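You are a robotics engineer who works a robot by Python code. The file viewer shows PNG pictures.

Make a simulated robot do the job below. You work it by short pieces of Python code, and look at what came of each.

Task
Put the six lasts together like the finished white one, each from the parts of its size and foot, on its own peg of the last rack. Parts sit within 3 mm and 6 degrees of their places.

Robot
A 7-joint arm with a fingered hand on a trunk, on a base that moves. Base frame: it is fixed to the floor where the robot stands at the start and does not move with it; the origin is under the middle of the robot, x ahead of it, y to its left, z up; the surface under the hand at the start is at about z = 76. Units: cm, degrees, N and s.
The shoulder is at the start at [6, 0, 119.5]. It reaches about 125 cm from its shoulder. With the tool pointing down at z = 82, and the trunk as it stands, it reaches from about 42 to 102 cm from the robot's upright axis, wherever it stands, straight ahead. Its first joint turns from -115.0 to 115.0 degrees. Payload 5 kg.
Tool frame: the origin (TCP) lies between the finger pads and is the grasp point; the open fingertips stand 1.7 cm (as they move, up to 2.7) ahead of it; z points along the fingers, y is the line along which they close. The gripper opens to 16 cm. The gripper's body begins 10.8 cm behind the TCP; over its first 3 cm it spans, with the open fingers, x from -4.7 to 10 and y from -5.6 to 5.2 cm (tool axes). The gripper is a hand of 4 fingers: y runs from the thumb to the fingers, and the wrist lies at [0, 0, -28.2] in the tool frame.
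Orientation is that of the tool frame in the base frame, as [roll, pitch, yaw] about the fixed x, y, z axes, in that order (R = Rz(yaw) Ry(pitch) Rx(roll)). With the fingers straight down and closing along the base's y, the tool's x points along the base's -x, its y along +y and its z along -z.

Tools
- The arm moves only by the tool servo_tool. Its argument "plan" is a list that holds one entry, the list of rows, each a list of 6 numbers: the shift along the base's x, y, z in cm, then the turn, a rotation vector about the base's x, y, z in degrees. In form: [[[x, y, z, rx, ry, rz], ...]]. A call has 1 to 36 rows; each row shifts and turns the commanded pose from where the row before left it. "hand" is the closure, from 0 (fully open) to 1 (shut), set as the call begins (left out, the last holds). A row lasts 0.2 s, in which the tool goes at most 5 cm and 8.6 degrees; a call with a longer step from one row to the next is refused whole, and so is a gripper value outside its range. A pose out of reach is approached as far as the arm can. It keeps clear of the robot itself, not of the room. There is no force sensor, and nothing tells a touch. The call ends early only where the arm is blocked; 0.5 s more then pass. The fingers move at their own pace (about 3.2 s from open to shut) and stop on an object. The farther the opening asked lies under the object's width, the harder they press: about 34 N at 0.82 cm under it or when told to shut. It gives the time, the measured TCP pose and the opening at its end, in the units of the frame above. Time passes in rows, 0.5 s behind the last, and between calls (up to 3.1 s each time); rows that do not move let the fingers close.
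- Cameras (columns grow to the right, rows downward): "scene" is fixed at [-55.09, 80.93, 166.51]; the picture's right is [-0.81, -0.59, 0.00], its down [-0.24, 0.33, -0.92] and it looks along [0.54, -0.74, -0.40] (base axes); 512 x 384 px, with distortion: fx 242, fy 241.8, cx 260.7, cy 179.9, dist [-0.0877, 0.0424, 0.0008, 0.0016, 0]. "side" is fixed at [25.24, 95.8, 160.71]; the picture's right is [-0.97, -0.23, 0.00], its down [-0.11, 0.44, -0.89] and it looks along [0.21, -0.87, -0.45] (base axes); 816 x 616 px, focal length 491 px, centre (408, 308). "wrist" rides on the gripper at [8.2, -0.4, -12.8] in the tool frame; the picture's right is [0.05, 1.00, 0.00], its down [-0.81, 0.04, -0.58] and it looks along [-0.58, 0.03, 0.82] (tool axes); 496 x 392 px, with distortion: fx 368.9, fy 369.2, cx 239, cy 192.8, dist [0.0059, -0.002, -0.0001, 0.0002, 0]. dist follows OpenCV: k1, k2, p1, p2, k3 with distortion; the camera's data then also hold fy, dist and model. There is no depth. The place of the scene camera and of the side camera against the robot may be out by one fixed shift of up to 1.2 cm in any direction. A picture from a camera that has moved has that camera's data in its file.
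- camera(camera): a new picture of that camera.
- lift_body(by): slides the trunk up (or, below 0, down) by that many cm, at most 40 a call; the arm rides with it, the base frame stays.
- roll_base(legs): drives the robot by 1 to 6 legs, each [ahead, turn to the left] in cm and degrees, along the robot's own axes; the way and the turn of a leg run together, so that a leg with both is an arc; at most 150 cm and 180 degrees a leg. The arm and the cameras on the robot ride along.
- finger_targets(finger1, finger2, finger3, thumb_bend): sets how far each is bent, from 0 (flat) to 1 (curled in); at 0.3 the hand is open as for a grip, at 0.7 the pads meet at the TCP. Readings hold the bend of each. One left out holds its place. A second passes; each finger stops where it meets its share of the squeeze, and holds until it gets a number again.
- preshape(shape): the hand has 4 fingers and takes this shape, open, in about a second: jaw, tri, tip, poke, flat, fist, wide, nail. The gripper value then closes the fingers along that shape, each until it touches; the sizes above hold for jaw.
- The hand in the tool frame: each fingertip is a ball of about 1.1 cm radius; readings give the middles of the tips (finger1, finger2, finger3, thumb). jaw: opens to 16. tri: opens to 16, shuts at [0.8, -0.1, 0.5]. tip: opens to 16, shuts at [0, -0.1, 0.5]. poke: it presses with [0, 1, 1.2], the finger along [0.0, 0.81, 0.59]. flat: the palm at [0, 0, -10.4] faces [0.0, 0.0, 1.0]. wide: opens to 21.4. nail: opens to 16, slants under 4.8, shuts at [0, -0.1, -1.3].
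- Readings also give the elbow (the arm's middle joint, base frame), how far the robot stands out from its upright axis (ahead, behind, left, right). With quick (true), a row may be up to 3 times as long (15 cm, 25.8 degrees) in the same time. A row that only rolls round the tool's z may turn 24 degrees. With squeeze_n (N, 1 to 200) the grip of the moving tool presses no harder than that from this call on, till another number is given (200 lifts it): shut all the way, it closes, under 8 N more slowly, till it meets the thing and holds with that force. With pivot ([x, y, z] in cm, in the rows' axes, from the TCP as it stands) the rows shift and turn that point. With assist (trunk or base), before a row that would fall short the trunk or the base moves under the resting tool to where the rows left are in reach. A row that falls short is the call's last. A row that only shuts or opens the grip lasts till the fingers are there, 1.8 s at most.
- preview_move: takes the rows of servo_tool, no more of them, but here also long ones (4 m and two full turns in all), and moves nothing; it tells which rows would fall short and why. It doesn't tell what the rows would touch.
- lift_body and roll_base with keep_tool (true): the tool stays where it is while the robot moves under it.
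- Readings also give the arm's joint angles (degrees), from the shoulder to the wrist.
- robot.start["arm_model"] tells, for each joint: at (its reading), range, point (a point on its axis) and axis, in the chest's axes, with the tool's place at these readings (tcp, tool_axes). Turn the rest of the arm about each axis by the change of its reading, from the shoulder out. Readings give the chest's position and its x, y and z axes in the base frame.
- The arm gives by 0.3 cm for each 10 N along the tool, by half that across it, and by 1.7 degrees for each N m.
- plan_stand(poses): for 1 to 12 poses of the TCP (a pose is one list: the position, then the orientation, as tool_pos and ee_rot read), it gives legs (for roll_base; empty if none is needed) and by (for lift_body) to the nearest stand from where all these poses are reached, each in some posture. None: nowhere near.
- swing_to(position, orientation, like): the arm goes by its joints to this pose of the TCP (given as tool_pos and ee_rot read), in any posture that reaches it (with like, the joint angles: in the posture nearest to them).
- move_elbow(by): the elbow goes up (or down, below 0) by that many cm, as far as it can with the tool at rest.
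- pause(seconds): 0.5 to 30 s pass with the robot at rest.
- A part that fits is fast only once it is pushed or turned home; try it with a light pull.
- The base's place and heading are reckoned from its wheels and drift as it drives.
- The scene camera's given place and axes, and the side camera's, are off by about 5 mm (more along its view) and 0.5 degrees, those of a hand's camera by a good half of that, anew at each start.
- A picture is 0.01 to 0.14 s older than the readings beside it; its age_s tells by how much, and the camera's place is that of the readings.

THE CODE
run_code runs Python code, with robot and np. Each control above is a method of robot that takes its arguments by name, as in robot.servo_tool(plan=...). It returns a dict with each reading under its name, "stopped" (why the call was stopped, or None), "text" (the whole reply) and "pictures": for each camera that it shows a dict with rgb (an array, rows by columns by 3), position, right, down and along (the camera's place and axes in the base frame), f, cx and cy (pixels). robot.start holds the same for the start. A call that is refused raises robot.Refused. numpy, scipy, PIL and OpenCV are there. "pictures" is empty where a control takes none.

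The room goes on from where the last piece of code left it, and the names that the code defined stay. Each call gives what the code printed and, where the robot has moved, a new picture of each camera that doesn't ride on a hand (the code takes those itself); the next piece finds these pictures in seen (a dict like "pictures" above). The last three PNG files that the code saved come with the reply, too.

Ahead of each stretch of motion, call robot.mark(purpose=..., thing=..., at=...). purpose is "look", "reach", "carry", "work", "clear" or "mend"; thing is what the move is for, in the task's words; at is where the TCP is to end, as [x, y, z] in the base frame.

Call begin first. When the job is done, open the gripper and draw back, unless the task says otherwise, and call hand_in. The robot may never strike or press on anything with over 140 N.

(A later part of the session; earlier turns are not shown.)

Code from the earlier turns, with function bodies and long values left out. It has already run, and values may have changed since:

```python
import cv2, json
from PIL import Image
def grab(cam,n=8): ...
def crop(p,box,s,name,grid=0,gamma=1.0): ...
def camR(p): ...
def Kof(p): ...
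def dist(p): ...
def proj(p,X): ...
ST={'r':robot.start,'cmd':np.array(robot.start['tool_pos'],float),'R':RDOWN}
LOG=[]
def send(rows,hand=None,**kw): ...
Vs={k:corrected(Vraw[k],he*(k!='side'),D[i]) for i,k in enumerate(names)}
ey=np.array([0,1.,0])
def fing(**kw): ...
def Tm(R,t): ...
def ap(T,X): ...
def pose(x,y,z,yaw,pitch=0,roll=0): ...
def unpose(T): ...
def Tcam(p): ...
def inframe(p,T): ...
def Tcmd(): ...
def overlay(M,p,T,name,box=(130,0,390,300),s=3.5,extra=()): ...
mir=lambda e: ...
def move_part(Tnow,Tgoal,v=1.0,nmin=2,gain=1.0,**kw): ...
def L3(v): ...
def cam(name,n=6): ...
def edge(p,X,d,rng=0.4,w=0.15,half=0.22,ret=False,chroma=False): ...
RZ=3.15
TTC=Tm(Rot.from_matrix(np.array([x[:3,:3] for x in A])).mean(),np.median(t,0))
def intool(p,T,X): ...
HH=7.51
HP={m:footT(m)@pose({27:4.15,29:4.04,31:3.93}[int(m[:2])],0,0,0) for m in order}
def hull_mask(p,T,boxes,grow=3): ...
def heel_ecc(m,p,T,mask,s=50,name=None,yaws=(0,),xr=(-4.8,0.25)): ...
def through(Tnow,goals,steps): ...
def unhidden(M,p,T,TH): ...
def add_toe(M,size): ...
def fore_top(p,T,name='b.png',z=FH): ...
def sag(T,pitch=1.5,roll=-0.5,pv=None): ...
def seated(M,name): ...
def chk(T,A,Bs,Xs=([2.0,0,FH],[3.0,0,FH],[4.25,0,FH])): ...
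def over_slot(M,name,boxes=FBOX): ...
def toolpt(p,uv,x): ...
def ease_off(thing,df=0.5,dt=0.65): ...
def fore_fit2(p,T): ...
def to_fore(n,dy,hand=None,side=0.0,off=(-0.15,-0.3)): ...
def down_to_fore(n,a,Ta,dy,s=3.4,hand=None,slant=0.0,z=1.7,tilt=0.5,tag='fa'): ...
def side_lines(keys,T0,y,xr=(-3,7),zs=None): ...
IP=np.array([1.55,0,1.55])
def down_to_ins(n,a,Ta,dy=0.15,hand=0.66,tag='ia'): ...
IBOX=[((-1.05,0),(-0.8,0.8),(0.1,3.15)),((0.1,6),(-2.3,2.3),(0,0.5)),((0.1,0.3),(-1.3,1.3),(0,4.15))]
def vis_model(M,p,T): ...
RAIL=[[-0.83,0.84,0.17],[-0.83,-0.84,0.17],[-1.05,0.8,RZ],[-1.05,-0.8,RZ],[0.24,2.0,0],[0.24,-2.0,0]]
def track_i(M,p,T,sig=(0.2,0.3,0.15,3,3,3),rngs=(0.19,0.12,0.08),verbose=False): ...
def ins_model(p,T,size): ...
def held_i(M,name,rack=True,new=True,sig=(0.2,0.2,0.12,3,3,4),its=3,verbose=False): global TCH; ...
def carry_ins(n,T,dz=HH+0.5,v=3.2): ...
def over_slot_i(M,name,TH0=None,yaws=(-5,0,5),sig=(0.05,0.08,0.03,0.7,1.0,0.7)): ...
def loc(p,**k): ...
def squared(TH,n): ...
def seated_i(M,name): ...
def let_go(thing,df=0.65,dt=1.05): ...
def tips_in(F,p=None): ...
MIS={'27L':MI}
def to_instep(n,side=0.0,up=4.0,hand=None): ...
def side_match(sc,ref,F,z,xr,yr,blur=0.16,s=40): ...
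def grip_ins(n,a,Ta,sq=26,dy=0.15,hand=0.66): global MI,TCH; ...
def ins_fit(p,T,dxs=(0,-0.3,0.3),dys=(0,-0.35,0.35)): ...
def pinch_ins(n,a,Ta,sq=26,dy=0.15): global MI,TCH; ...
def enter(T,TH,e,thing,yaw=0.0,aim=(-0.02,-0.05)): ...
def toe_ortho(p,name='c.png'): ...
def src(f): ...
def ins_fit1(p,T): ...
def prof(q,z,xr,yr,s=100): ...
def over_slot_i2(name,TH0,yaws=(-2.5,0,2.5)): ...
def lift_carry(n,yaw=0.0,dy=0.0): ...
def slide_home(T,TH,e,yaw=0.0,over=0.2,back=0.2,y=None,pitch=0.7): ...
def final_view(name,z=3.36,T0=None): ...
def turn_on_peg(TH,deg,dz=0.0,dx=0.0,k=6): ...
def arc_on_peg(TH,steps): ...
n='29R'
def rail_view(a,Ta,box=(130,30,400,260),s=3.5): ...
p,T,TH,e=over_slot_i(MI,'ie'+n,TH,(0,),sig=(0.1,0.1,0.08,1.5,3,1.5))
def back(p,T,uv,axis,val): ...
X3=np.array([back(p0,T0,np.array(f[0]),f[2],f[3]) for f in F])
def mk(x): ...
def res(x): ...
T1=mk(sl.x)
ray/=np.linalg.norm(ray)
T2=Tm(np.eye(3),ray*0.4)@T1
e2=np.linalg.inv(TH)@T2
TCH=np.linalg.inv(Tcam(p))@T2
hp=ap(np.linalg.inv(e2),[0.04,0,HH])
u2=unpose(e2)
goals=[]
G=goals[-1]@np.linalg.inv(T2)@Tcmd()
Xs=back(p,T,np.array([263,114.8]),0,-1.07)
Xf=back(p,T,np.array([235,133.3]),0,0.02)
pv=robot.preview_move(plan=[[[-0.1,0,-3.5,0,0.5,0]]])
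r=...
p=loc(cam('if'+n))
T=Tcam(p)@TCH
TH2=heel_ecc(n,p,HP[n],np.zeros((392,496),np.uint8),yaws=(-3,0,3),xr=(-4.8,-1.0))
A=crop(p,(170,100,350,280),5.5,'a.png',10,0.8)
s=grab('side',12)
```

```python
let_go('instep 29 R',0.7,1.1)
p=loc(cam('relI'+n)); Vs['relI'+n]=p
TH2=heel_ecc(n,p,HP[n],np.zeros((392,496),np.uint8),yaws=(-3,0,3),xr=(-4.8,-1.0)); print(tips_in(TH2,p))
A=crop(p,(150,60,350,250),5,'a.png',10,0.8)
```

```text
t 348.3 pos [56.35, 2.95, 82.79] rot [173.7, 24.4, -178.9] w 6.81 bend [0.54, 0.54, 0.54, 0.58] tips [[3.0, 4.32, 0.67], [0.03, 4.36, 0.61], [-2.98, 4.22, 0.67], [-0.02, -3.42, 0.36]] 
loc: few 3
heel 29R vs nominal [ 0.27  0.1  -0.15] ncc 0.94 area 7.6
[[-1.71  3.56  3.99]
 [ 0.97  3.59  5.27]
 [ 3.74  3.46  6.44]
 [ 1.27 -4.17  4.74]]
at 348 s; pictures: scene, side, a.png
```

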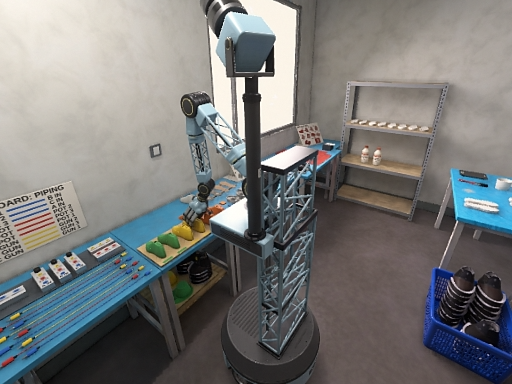

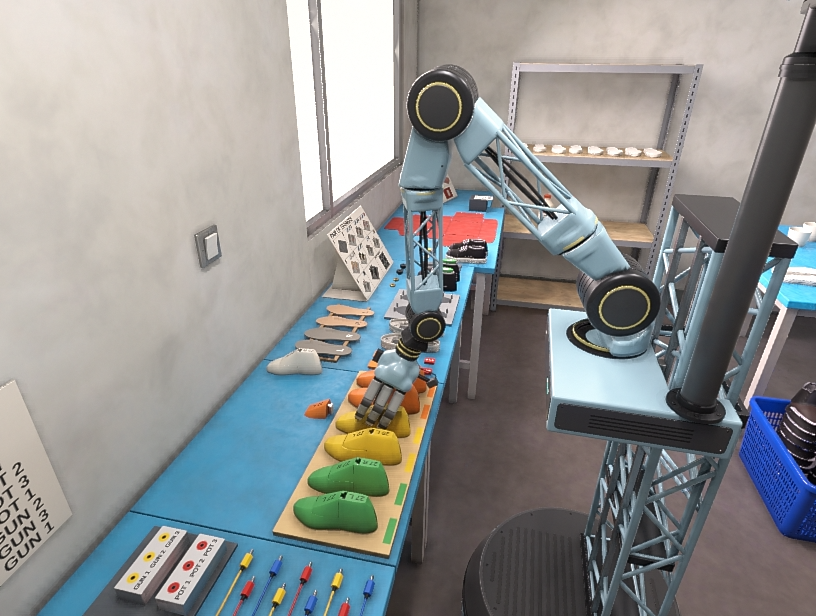

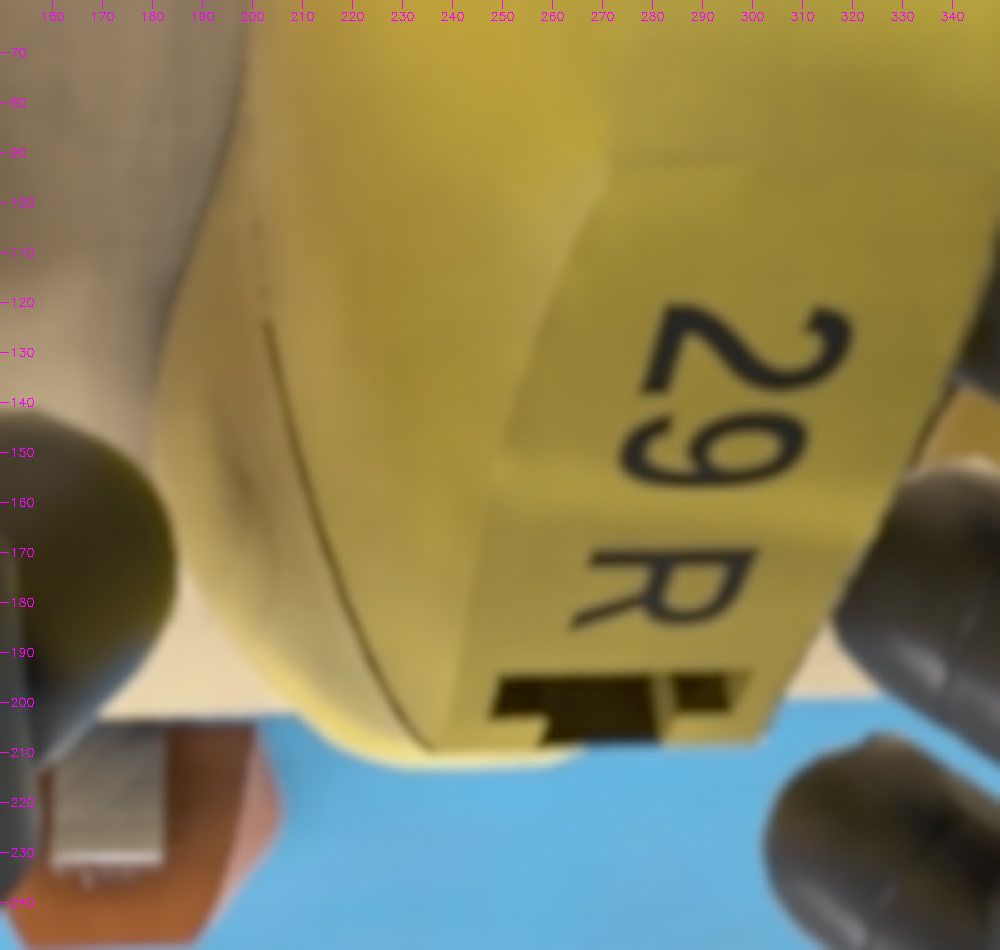

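```python
n='31L'
a,Ta=to_instep(n,side=0.25)
rail_view(a,Ta)
s=grab('side',16); crop(s,(315,360,435,480),8,'c.png',10,0.8);
```

```text
t 351.3 pos [72.45, -0.69, 82.45] err [ 0.21 -0.07 -0.02] rerr [0.1  0.   0.43] w 6.81 bend [0.54, 0.54, 0.54, 0.59]  
[[3.0, 4.32, 0.67], [0.03, 4.36, 0.61], [-2.93, 4.26, 0.67], [-0.02, -3.42, 0.36]]
instep [70.87 -0.62 75.92  1.14  0.    0.  ] rail width 1.614 bottom edge 0.23 4
[0.15 0.05 4.83]
at 351 s; pictures: scene, side, a.png, c.png
```

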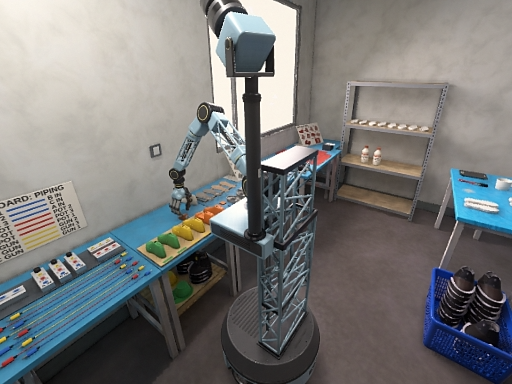

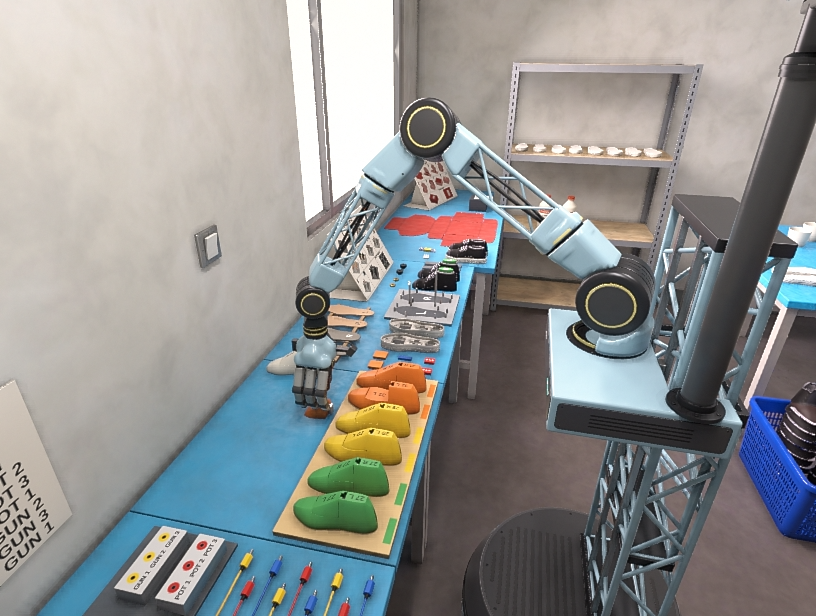

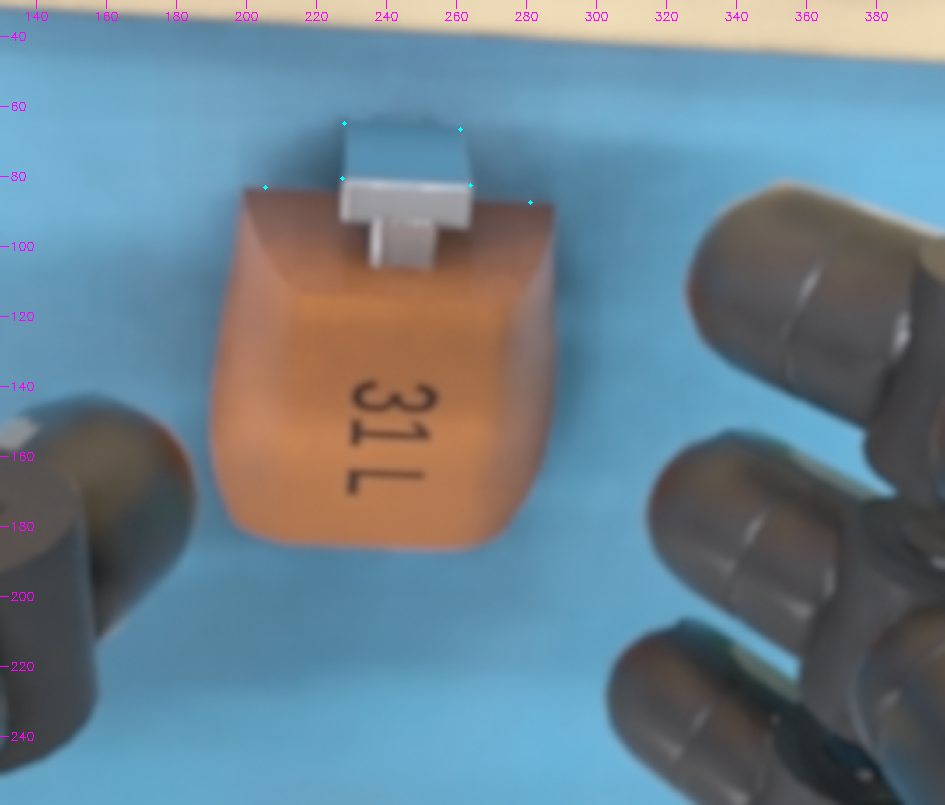

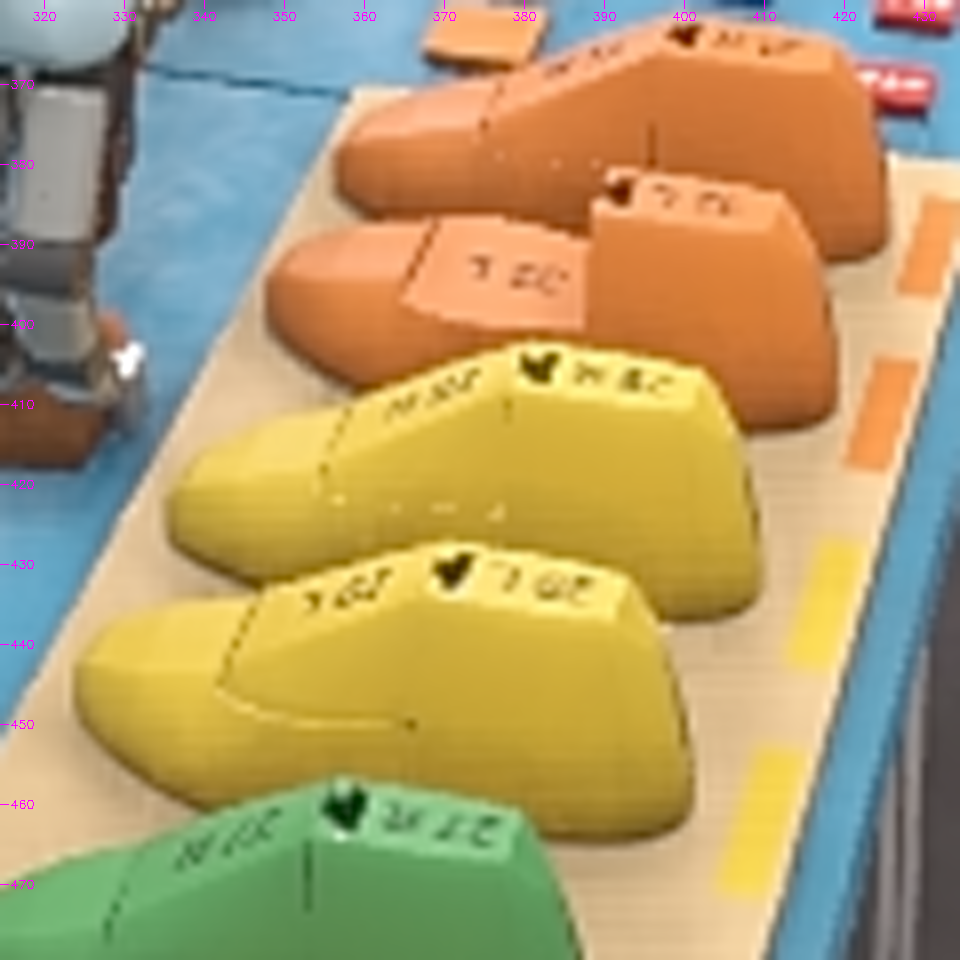

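```python
a,Ta=down_to_ins(n,a,Ta,dy=0.15,hand=0.62)
MI=ins_model(a,Ta,31); overlay(MI,a,Ta,'a.png',box=(130,60,360,290),s=4,extra=ap(Ta,RAIL));
for m in ('27L','27R','31R','29L','29R','31L'):
    q=Vs['ia'+m]; Tt=Tcam(q)@np.linalg.inv(TTC); r_=MIS[m]['ref'] if m in MIS else MI['ref']
    l=edge(r_,[-0.77,0.81,RZ],ey,0.1,0.1,0.13); r2=edge(r_,[-0.77,-0.81,RZ],ey,0.1,0.1,0.13)
    print(m,'cam-based tool z %.2f'%Tt[2,3],'reading',q['tool']['tool_pos'][2],'rail w %.3f'%(l[1]-r2[1]))
```

```text
[-0.1   0.16 -4.4 ]
t 352.9 pos [72.35, -0.58, 77.77] err [ 0.21 -0.12 -0.3 ] rerr [0.3  0.11 0.56] w 6.04 bend [0.55, 0.55, 0.55, 0.55]  
[[3.03, 4.11, 0.57], [0.06, 4.14, 0.66], [-2.98, 4.02, 0.64], [-0.03, -4.28, 0.41]]
instep [70.83 -0.69 75.92  1.32  0.    0.  ] rail width 1.599 bottom edge 0.25 2
in tool [ 0.03 -0.01  0.27]
27L cam-based tool z 77.90 reading 78.03 rail w 1.594
27R cam-based tool z 77.97 reading 77.9 rail w 1.607
31R cam-based tool z 77.92 reading 77.95 rail w 1.595
29L cam-based tool z 77.93 reading 77.84 rail w 1.613
29R cam-based tool z 77.72 reading 77.78 rail w 1.585
31L cam-based tool z 77.74 reading 77.77 rail w 1.599
at 353 s; pictures: scene, side, a.png
```

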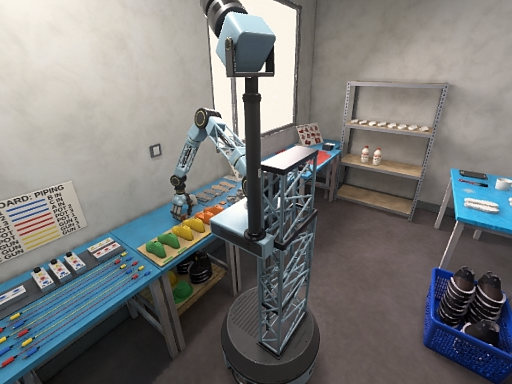

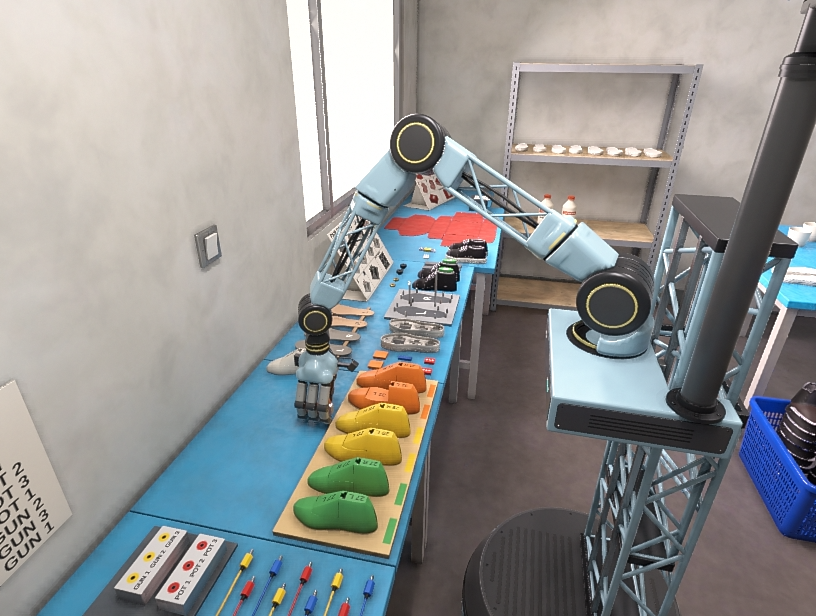

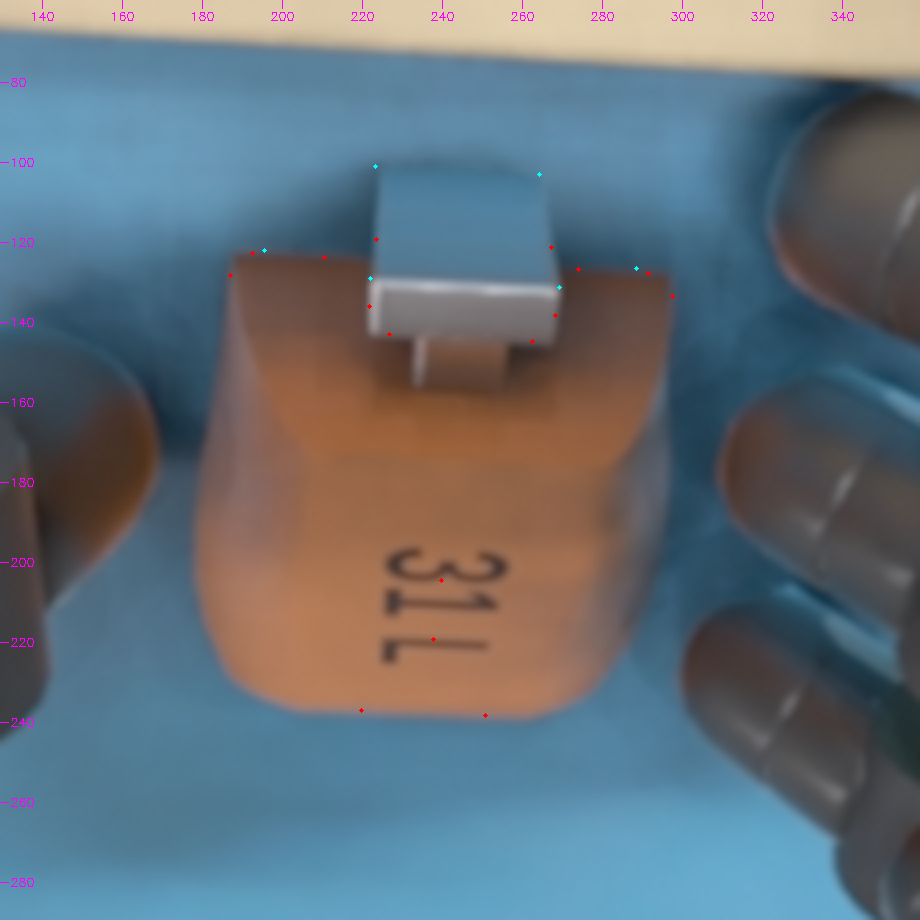

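```python
print([MI['edges'][i][0].round(3).tolist() for i in (4,11,5,12)],[MIS['31R']['edges'][i][0].round(3).tolist() for i in (4,11,5,12)])
print([MIS['29R']['edges'][i][0].round(3).tolist() for i in (4,11,5,12)],[MIS['29L']['edges'][i][0].round(3).tolist() for i in (4,11,5,12)])
p,T=pinch_ins(n,a,Ta,dy=0.15)
```

```text
[[0.2, -2.283, 0.7], [0.2, 2.283, 0.7], [6.351, -0.8, 0.5], [6.35, 0.8, 0.5]] [[0.2, -2.26, 0.7], [0.2, 2.288, 0.7], [6.387, -0.8, 0.5], [6.387, 0.8, 0.5]]
[[0.2, -2.155, 0.7], [0.2, 2.113, 0.7], [6.024, -0.8, 0.5], [6.027, 0.8, 0.5]] [[0.2, -2.168, 0.7], [0.2, 2.146, 0.7], [6.07, -0.8, 0.5], [6.069, 0.8, 0.5]]
[ 0.03 -0.01  0.27]
t 355.4 pos [72.33, -0.62, 77.78] err [ 0.19 -0.16 -0.29] rerr [0.2  0.   0.36] w 3.59 bend [0.68, 0.59, 0.6, 0.6]  
[[3.04, 1.47, 0.67], [-0.02, 3.17, 0.56], [-2.94, 3.05, 0.53], [0.05, -3.22, 0.38]]
Traceback (most recent call last):
  File "code159", line 13, in pinch_ins
    p,T=held_i(MI,'ib'+n,rack=False,sig=(0.15,0.2,0.08,2,2,3))
        ~~~~~~^^^^^^^^^^^^^^^^^^^^^^^^^^^^^^^^^^^^^^^^^^^^^^^^
  File "code147", line 34, in held_i
    T=coarse(M,p,Tcam(p)@TCH)
  File "code40", line 3, in coarse
    q=inframe(p,T); X,h=M['coarse']; m=pmatch(M['ref'],X,q,h,search,s=25)
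                                       ~~~~~~^^^^^^^^^^^^^^^^^^^^^^^^^^^^
  File "code24", line 8, in pmatch
    A=hp(cv2.GaussianBlur(A,(0,0),1.2),0.3*s)[m:-m,m:-m]; B=hp(cv2.GaussianBlur(B,(0,0),1.2),0.3*s)[m:-m,m:-m]
      ~~^^^^^^^^^^^^^^^^^^^^^^^^^^^^^^^^^^^^^
TypeError: 'numpy.ndarray' object is not callable
at 355 s; pictures: scene, side, a.png
```

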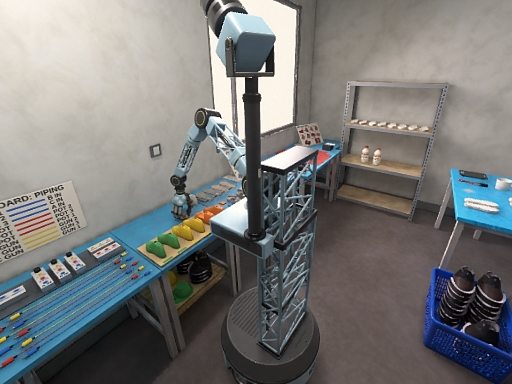

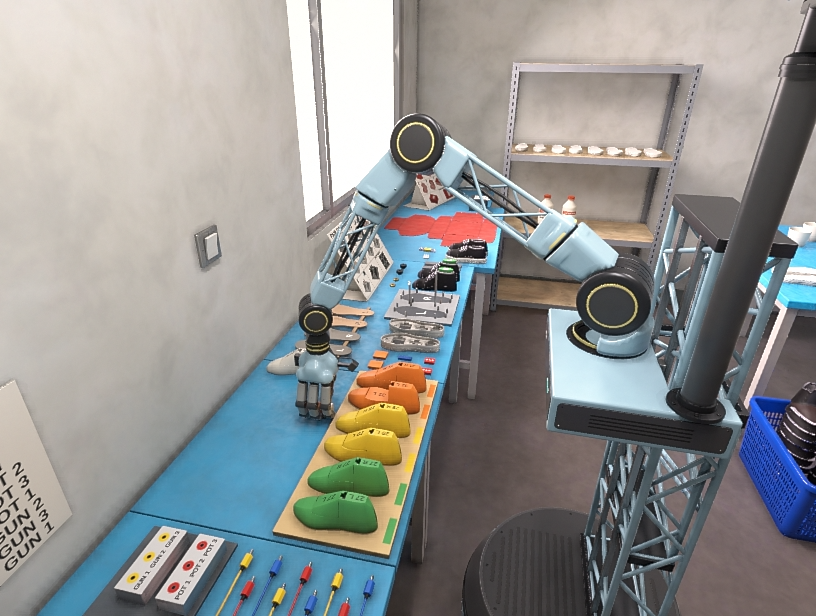

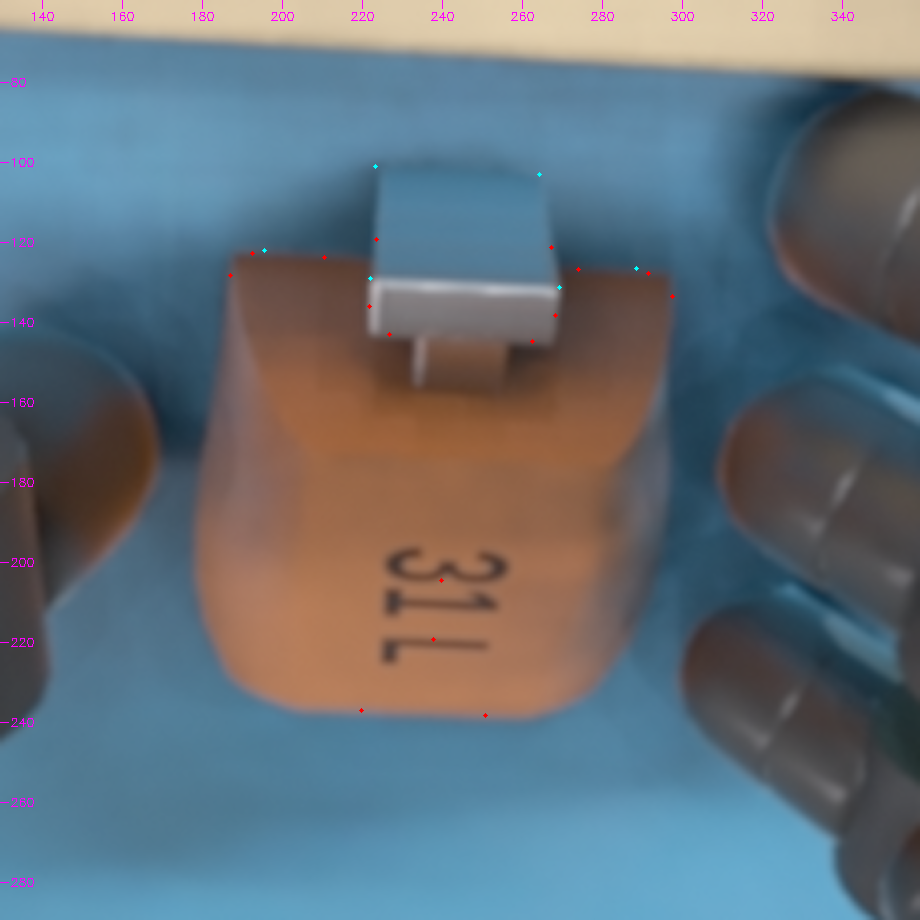

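```python
import linecache,re,types,dis
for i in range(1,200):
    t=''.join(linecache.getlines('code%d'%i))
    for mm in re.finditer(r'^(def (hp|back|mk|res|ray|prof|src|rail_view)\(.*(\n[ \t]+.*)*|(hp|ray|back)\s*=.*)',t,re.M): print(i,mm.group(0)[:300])
mine={'back','mk','res','ray','F','U','A','B','q','s','X3','prof','sl','G','goals','pv','uv','T0','T1','T2','Tp','Hn','Pw','Pe','at','Rg','f','w','l','c','im','ims','m','nm','Y','u','X','hp','sc','Tc0','TCH0','e1','e2','u2','uH','Xb','Xs','Xf','TH2','r_','r2','Tt','p0','dx','dy','y','s_','e_','t','i','mm'}
def gl(co):
    o={x.argval for x in dis.get_instructions(co) if x.opname=='LOAD_GLOBAL'}
    for k in co.co_consts:
        if isinstance(k,types.CodeType): o|=gl(k)
    return o
for k_,v_ in list(globals().items()):
    if isinstance(v_,types.FunctionType) and v_.__code__.co_filename.startswith('code'):
        z_=gl(v_.__code__)&mine
        if z_: print(k_,v_.__code__.co_filename,z_)
```

```text
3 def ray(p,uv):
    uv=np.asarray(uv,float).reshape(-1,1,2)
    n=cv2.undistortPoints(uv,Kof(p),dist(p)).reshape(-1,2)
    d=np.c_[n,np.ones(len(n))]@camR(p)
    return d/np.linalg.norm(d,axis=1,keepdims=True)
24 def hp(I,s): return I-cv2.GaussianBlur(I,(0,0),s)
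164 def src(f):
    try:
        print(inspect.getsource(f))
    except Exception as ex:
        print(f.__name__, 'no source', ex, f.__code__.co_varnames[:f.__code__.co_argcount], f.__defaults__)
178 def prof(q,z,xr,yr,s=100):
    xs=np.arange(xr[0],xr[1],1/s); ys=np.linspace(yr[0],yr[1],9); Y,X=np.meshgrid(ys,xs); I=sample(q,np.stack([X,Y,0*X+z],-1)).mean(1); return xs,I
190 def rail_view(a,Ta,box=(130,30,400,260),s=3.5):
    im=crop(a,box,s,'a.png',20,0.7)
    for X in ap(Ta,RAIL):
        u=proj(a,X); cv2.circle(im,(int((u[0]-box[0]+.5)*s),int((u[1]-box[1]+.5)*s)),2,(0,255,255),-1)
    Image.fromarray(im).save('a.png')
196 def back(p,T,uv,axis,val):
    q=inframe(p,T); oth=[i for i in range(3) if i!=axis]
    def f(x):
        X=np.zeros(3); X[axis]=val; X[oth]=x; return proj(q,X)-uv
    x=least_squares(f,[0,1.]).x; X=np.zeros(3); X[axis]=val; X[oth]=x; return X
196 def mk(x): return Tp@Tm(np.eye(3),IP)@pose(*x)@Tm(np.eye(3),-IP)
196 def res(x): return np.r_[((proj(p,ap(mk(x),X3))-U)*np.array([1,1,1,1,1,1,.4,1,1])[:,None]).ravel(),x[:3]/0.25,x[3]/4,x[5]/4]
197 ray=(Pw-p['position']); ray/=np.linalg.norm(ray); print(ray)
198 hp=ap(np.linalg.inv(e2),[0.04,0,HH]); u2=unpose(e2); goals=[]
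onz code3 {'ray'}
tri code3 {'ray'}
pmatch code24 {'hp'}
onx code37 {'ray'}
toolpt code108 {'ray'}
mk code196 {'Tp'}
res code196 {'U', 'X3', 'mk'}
at 355 s; pictures: none, as the robot has not moved
```

```python
def hp(I,s): return I-cv2.GaussianBlur(I,(0,0),s)
def ray(p,uv):
    uv=np.asarray(uv,float).reshape(-1,1,2)
    n=cv2.undistortPoints(uv,Kof(p),dist(p)).reshape(-1,2)
    d=np.c_[n,np.ones(len(n))]@camR(p)
    return d/np.linalg.norm(d,axis=1,keepdims=True)
p,T=held_i(MI,'ib'+n,rack=False,sig=(0.15,0.2,0.04,2,2,3))
r=fing(finger1=0.535,finger3=0.545)
dyy=r['fingertips'][1][1]-LOG[-1][2]['fingertips'][1][1]
TCH=TCH@Tm(np.eye(3),IP+[0,dyy,0])@pose(0,0,0,0,0,-5*dyy)@Tm(np.eye(3),-IP)
p,T=held_i(MI,'ib2'+n,rack=False,sig=(0.15,0.2,0.04,2,2,3))
overlay(MI,p,T,'b.png',box=(160,70,360,260),s=5,extra=ap(T,RAIL)); print(intool(p,T,IP),tips_in(T,p))
```

```text
part [70.88 -0.8  75.72  3.56 -0.14 -0.68] in-hand change [ 0.1  -0.06 -0.05] [ 2.23 -0.11 -0.57] (2, 0.45)
t 356.3 pos [72.33, -0.54, 77.99] rot [179.6, 0.4, -178.4] w 5.18 bend [0.59, 0.56, 0.54, 0.61] tips [[2.98, 3.27, 0.45], [0.06, 3.79, 0.7], [-3.02, 4.42, 0.56], [0.08, -2.59, 0.19]] 
part [70.75 -0.22 76.06  3.93 -0.36 -4.24] in-hand change [-0.01  0.01  0.13] [ 0.38 -0.29 -0.5 ] (2, 0.64)
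[-0.04  0.57  0.2 ] [[-1.35  2.83  1.52]
 [ 1.58  3.25  1.31]
 [ 4.69  3.74  1.49]
 [ 1.3  -3.14  1.31]]
at 356 s; pictures: scene, side, b.png
```

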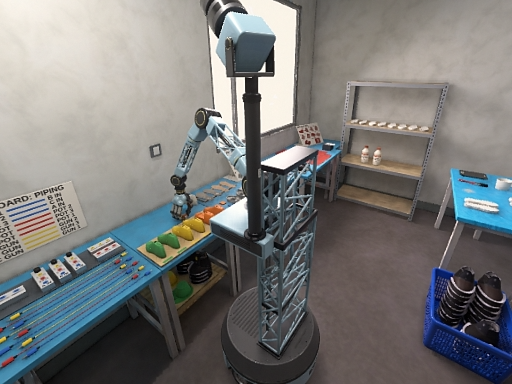

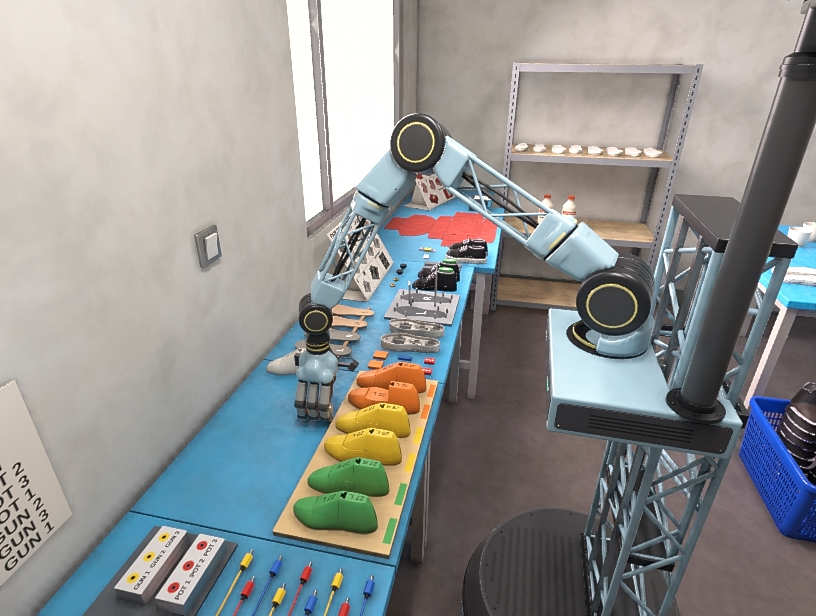

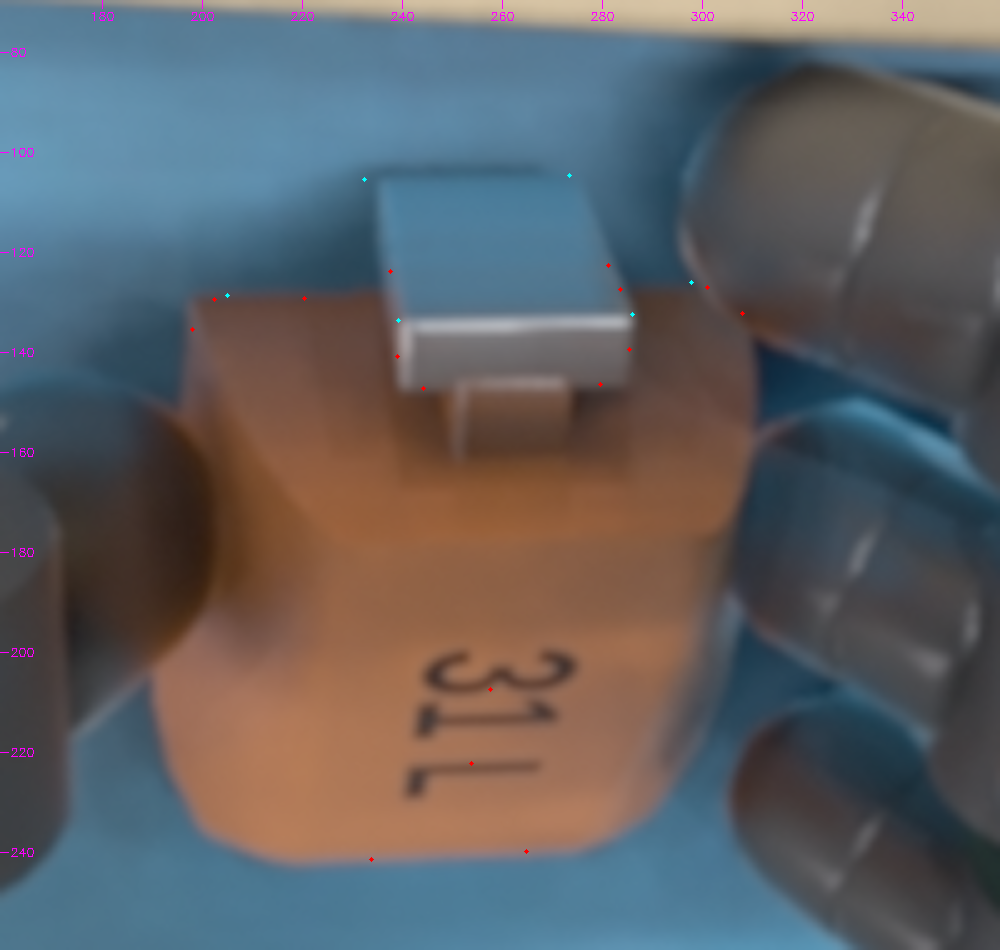

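```python
p,T,TH,e=lift_carry(n,yaw=-0.6,dy=-0.05)
toe_ortho(p)
q=inframe(p,T); l=edge(q,[-0.77,0.81,RZ],ey,0.1,0.1,0.13); r2=edge(q,[-0.77,-0.81,RZ],ey,0.1,0.1,0.13); print('rail w',l[1]-r2[1])
```

```text
t 357.4 pos [72.43, -0.34, 80.63] err [ 0.29  0.12 -0.24] rerr [0.1  0.1  0.46] w 5.65 bend [0.56, 0.56, 0.54, 0.62]  
[[3.0, 3.97, 0.54], [0.06, 3.79, 0.7], [-2.9, 4.25, 0.55], [0.08, -2.59, 0.19]]
part [70.77 -0.   78.78  3.97  0.32 -4.7 ] in-hand change [-0.04  0.05  0.03] [ 0.04  0.81 -0.31] (2, 0.53)
tips on the part [[-1.31  3.49  1.44]
 [ 4.6   3.53  1.52]]
t 358.3 pos [72.43, -0.35, 80.61] rot [179.9, 0.3, -178.4] w 5.99 bend [0.54, 0.56, 0.54, 0.62] tips [[2.97, 4.26, 0.64], [0.06, 3.79, 0.7], [-3.03, 4.24, 0.62], [0.08, -2.59, 0.19]] 
part [70.77 -0.02 78.77  3.95  0.37 -4.71] in-hand change [-0. -0.  0.] [ 0.01  0.   -0.02] (2, 0.45)
t 360.7 pos [56.68, -6.78, 87.04] err [ 0.05 -0.18 -0.31] rerr [ 0.07 -0.07  0.2 ] w 5.99 bend [0.54, 0.56, 0.54, 0.62]  
[[2.97, 4.26, 0.64], [0.06, 3.79, 0.7], [-3.03, 4.24, 0.62], [0.08, -2.59, 0.19]]
loc: few 2
part [55.12 -6.2  85.39  0.36  0.28 -0.05] in-hand change [-0.02  0.    0.03] [ 0.02  0.2  -0.06] (2, 0.58)
heel 31L vs nominal [-0.1  -0.09  0.44] ncc 0.97 area 7.0
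rel [-0.04 -0.25  8.01 -1.25  0.28 -0.05] rail foot [-0.82 -0.24  8.21]
rail w 1.5983830923008342
at 361 s; pictures: scene, side, b.png, c.png
```

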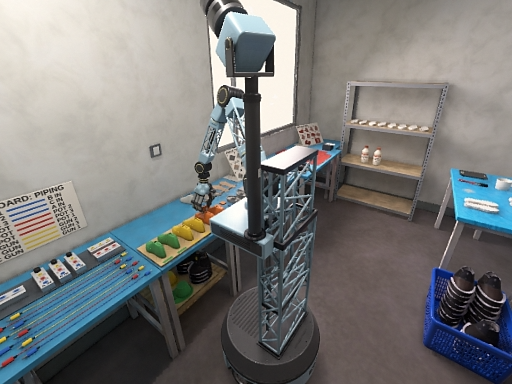

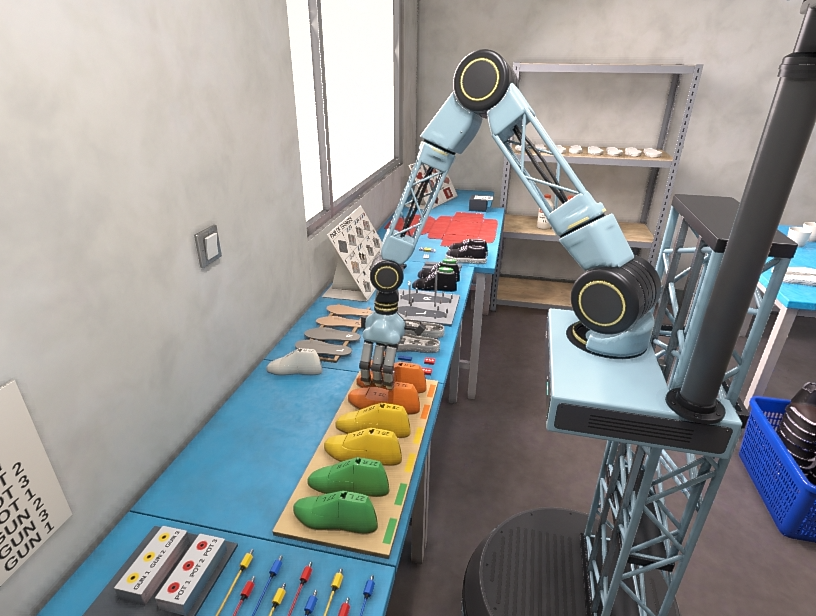

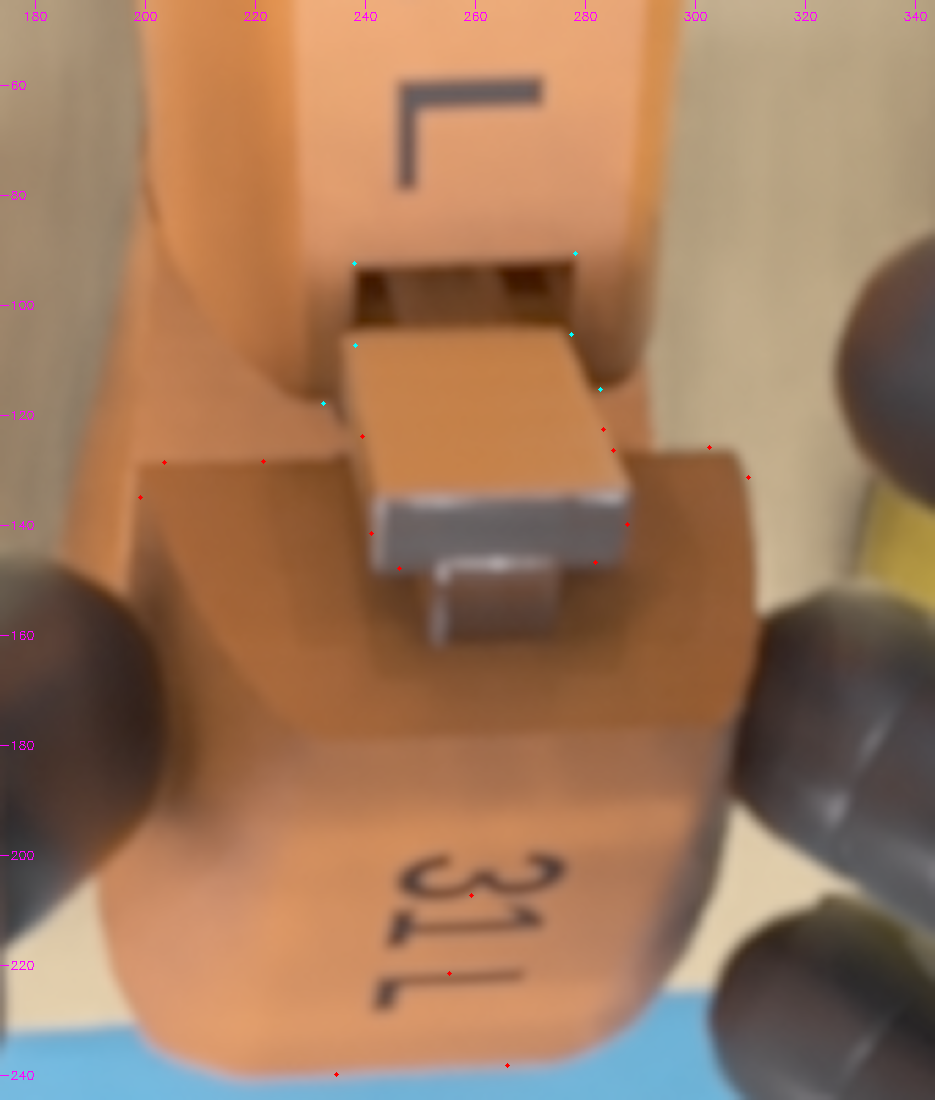

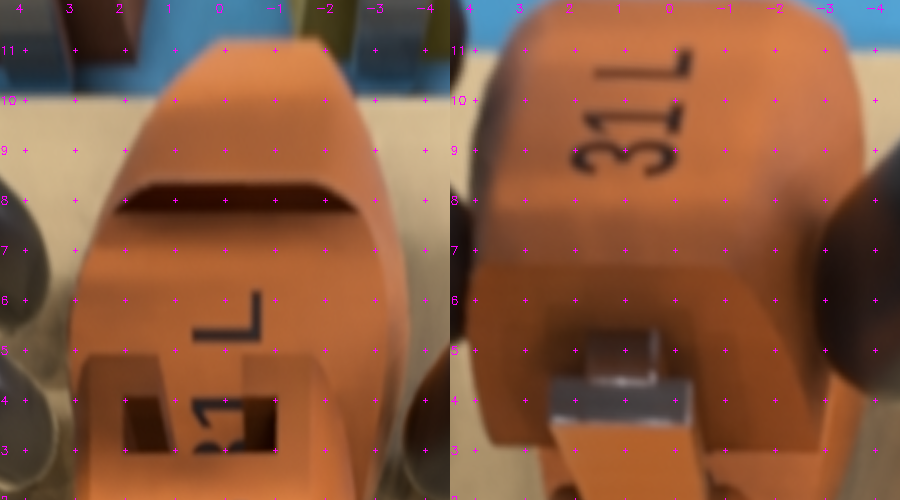

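```python
robot.mark(purpose='work',thing='instep 31 L',at=L3(ST['cmd']-[0,0,e[2]-3.36]))
Y=pose(-0.78,0,0,-0.6)@pose(0.78,0,0,0)
move_part(T,TH@pose(-0.04,-0.04,HH+0.15,0)@Y,v=0.5)
p,T,TH,e=over_slot_i(MI,'id'+n,TH,(0,))
crop(p,(215,85,315,165),9,'a.png',10,0.8);
```

```text
t 361.4 pos [56.59, -6.26, 86.93] err [-0.02  0.12 -0.08] rerr [0.02 0.31 0.06] w 5.99 bend [0.54, 0.56, 0.54, 0.62]  
loc: few 2
part [55.22 -5.77 85.28  0.94  0.34 -0.32] in-hand change [-0.01 -0.01  0.02] [ 0.08  0.07 -0.12] (2, 0.4)
heel 31L vs nominal [0.11 0.08 0.4 ] ncc 0.98 area 7.2
rel [-0.14  0.01  7.9  -0.64  0.34 -0.32] rail foot [-0.91  0.02  8.1 ]
at 361 s; pictures: scene, side, b.png, a.png
```

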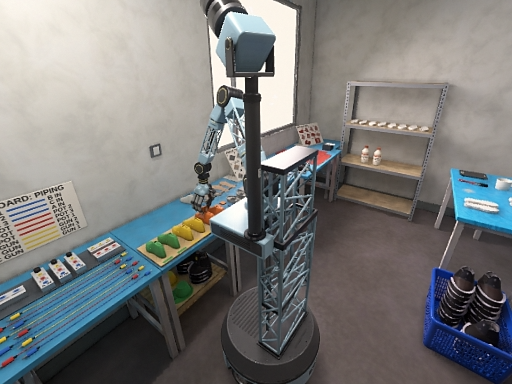

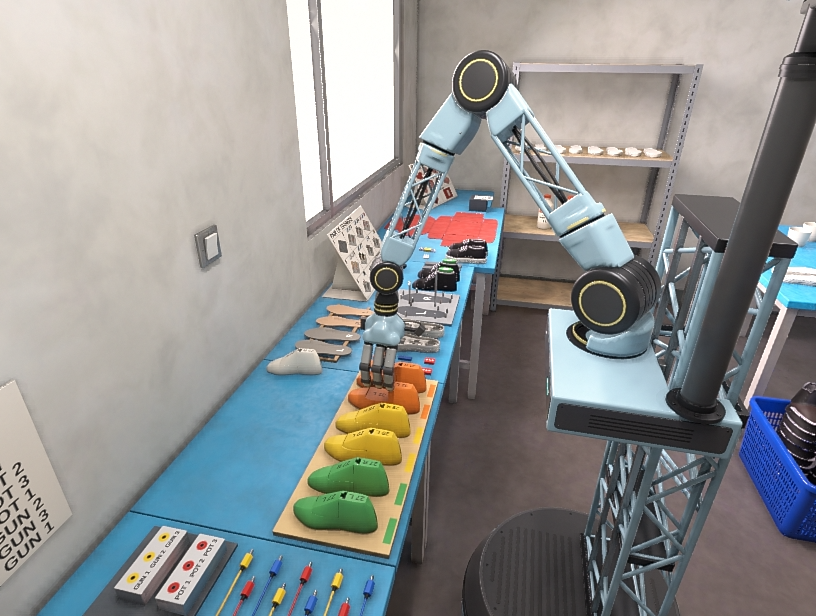

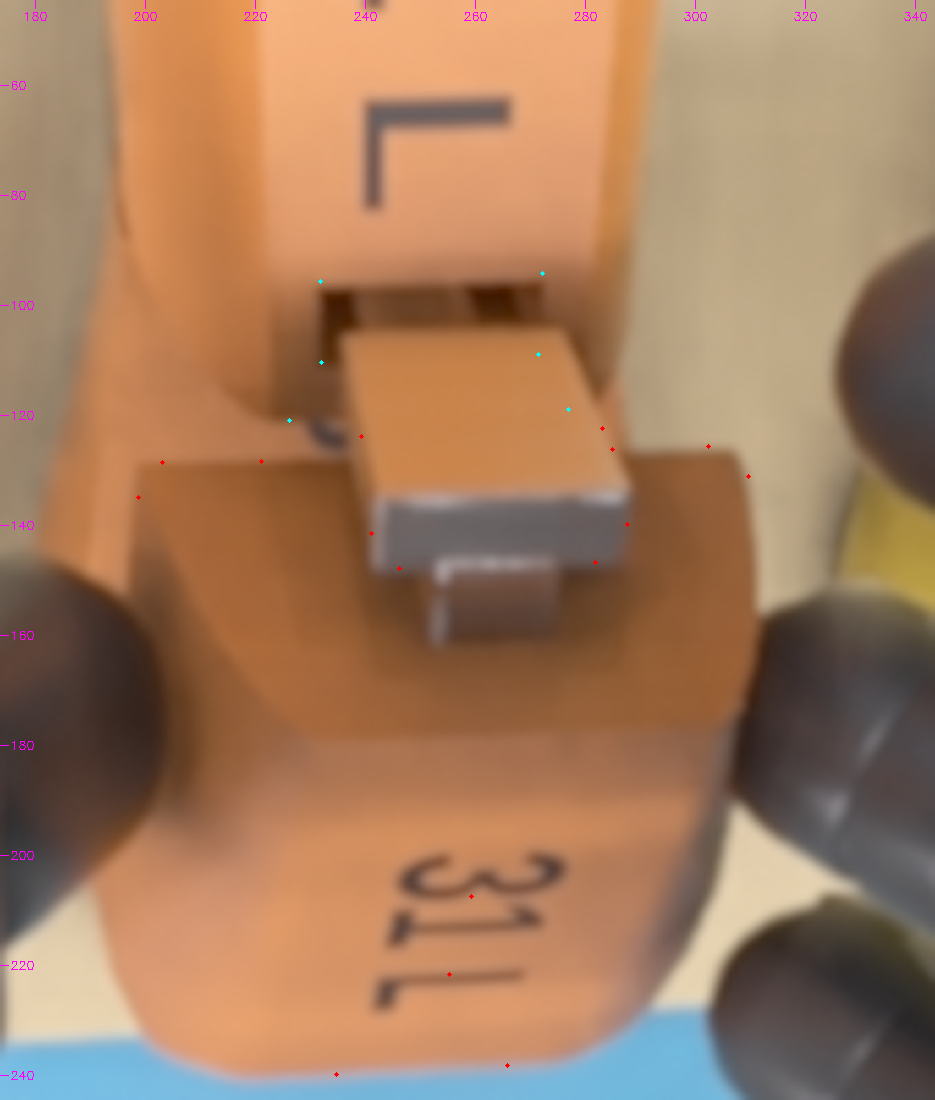

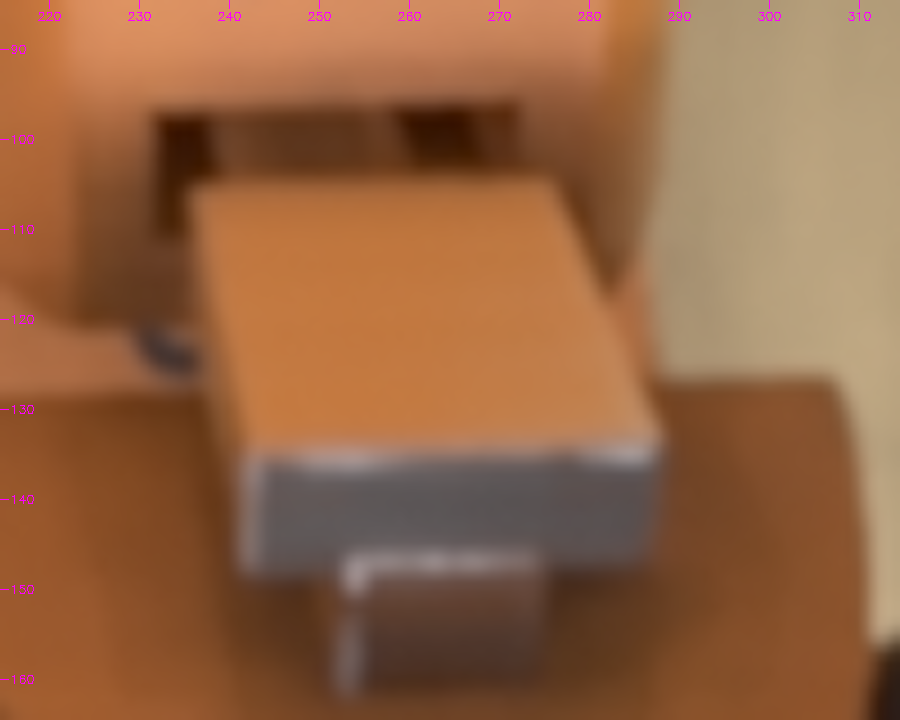

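```python
r=send([[0.04,-0.03,-0.04,0,0,0]]+[[0,0,-0.255,0,0,0]]*5)
p,T,TH,e=over_slot_i(MI,'ie'+n,TH,(0,),sig=(0.1,0.1,0.08,1.5,3,1.5)); toe_ortho(p)
```

```text
t 362.9 pos [56.71, -6.57, 85.49] err [ 0.06 -0.16 -0.2 ] rerr [0.02 0.31 0.06] w 5.99 bend [0.54, 0.56, 0.54, 0.62]  
loc: few 4
part [55.22 -5.86 83.81  0.86  0.76 -0.09] in-hand change [ 0.01  0.01 -0.01] [-0.03  0.41  0.15] (2, 0.48)
heel 31L vs nominal [ 0.06  0.   -0.5 ] ncc 0.98 area 6.5
rel [-0.09 -0.01  6.43  0.2   0.76 -0.09] rail foot [-0.87 -0.01  6.64]
at 363 s; pictures: scene, side, b.png, c.png
```

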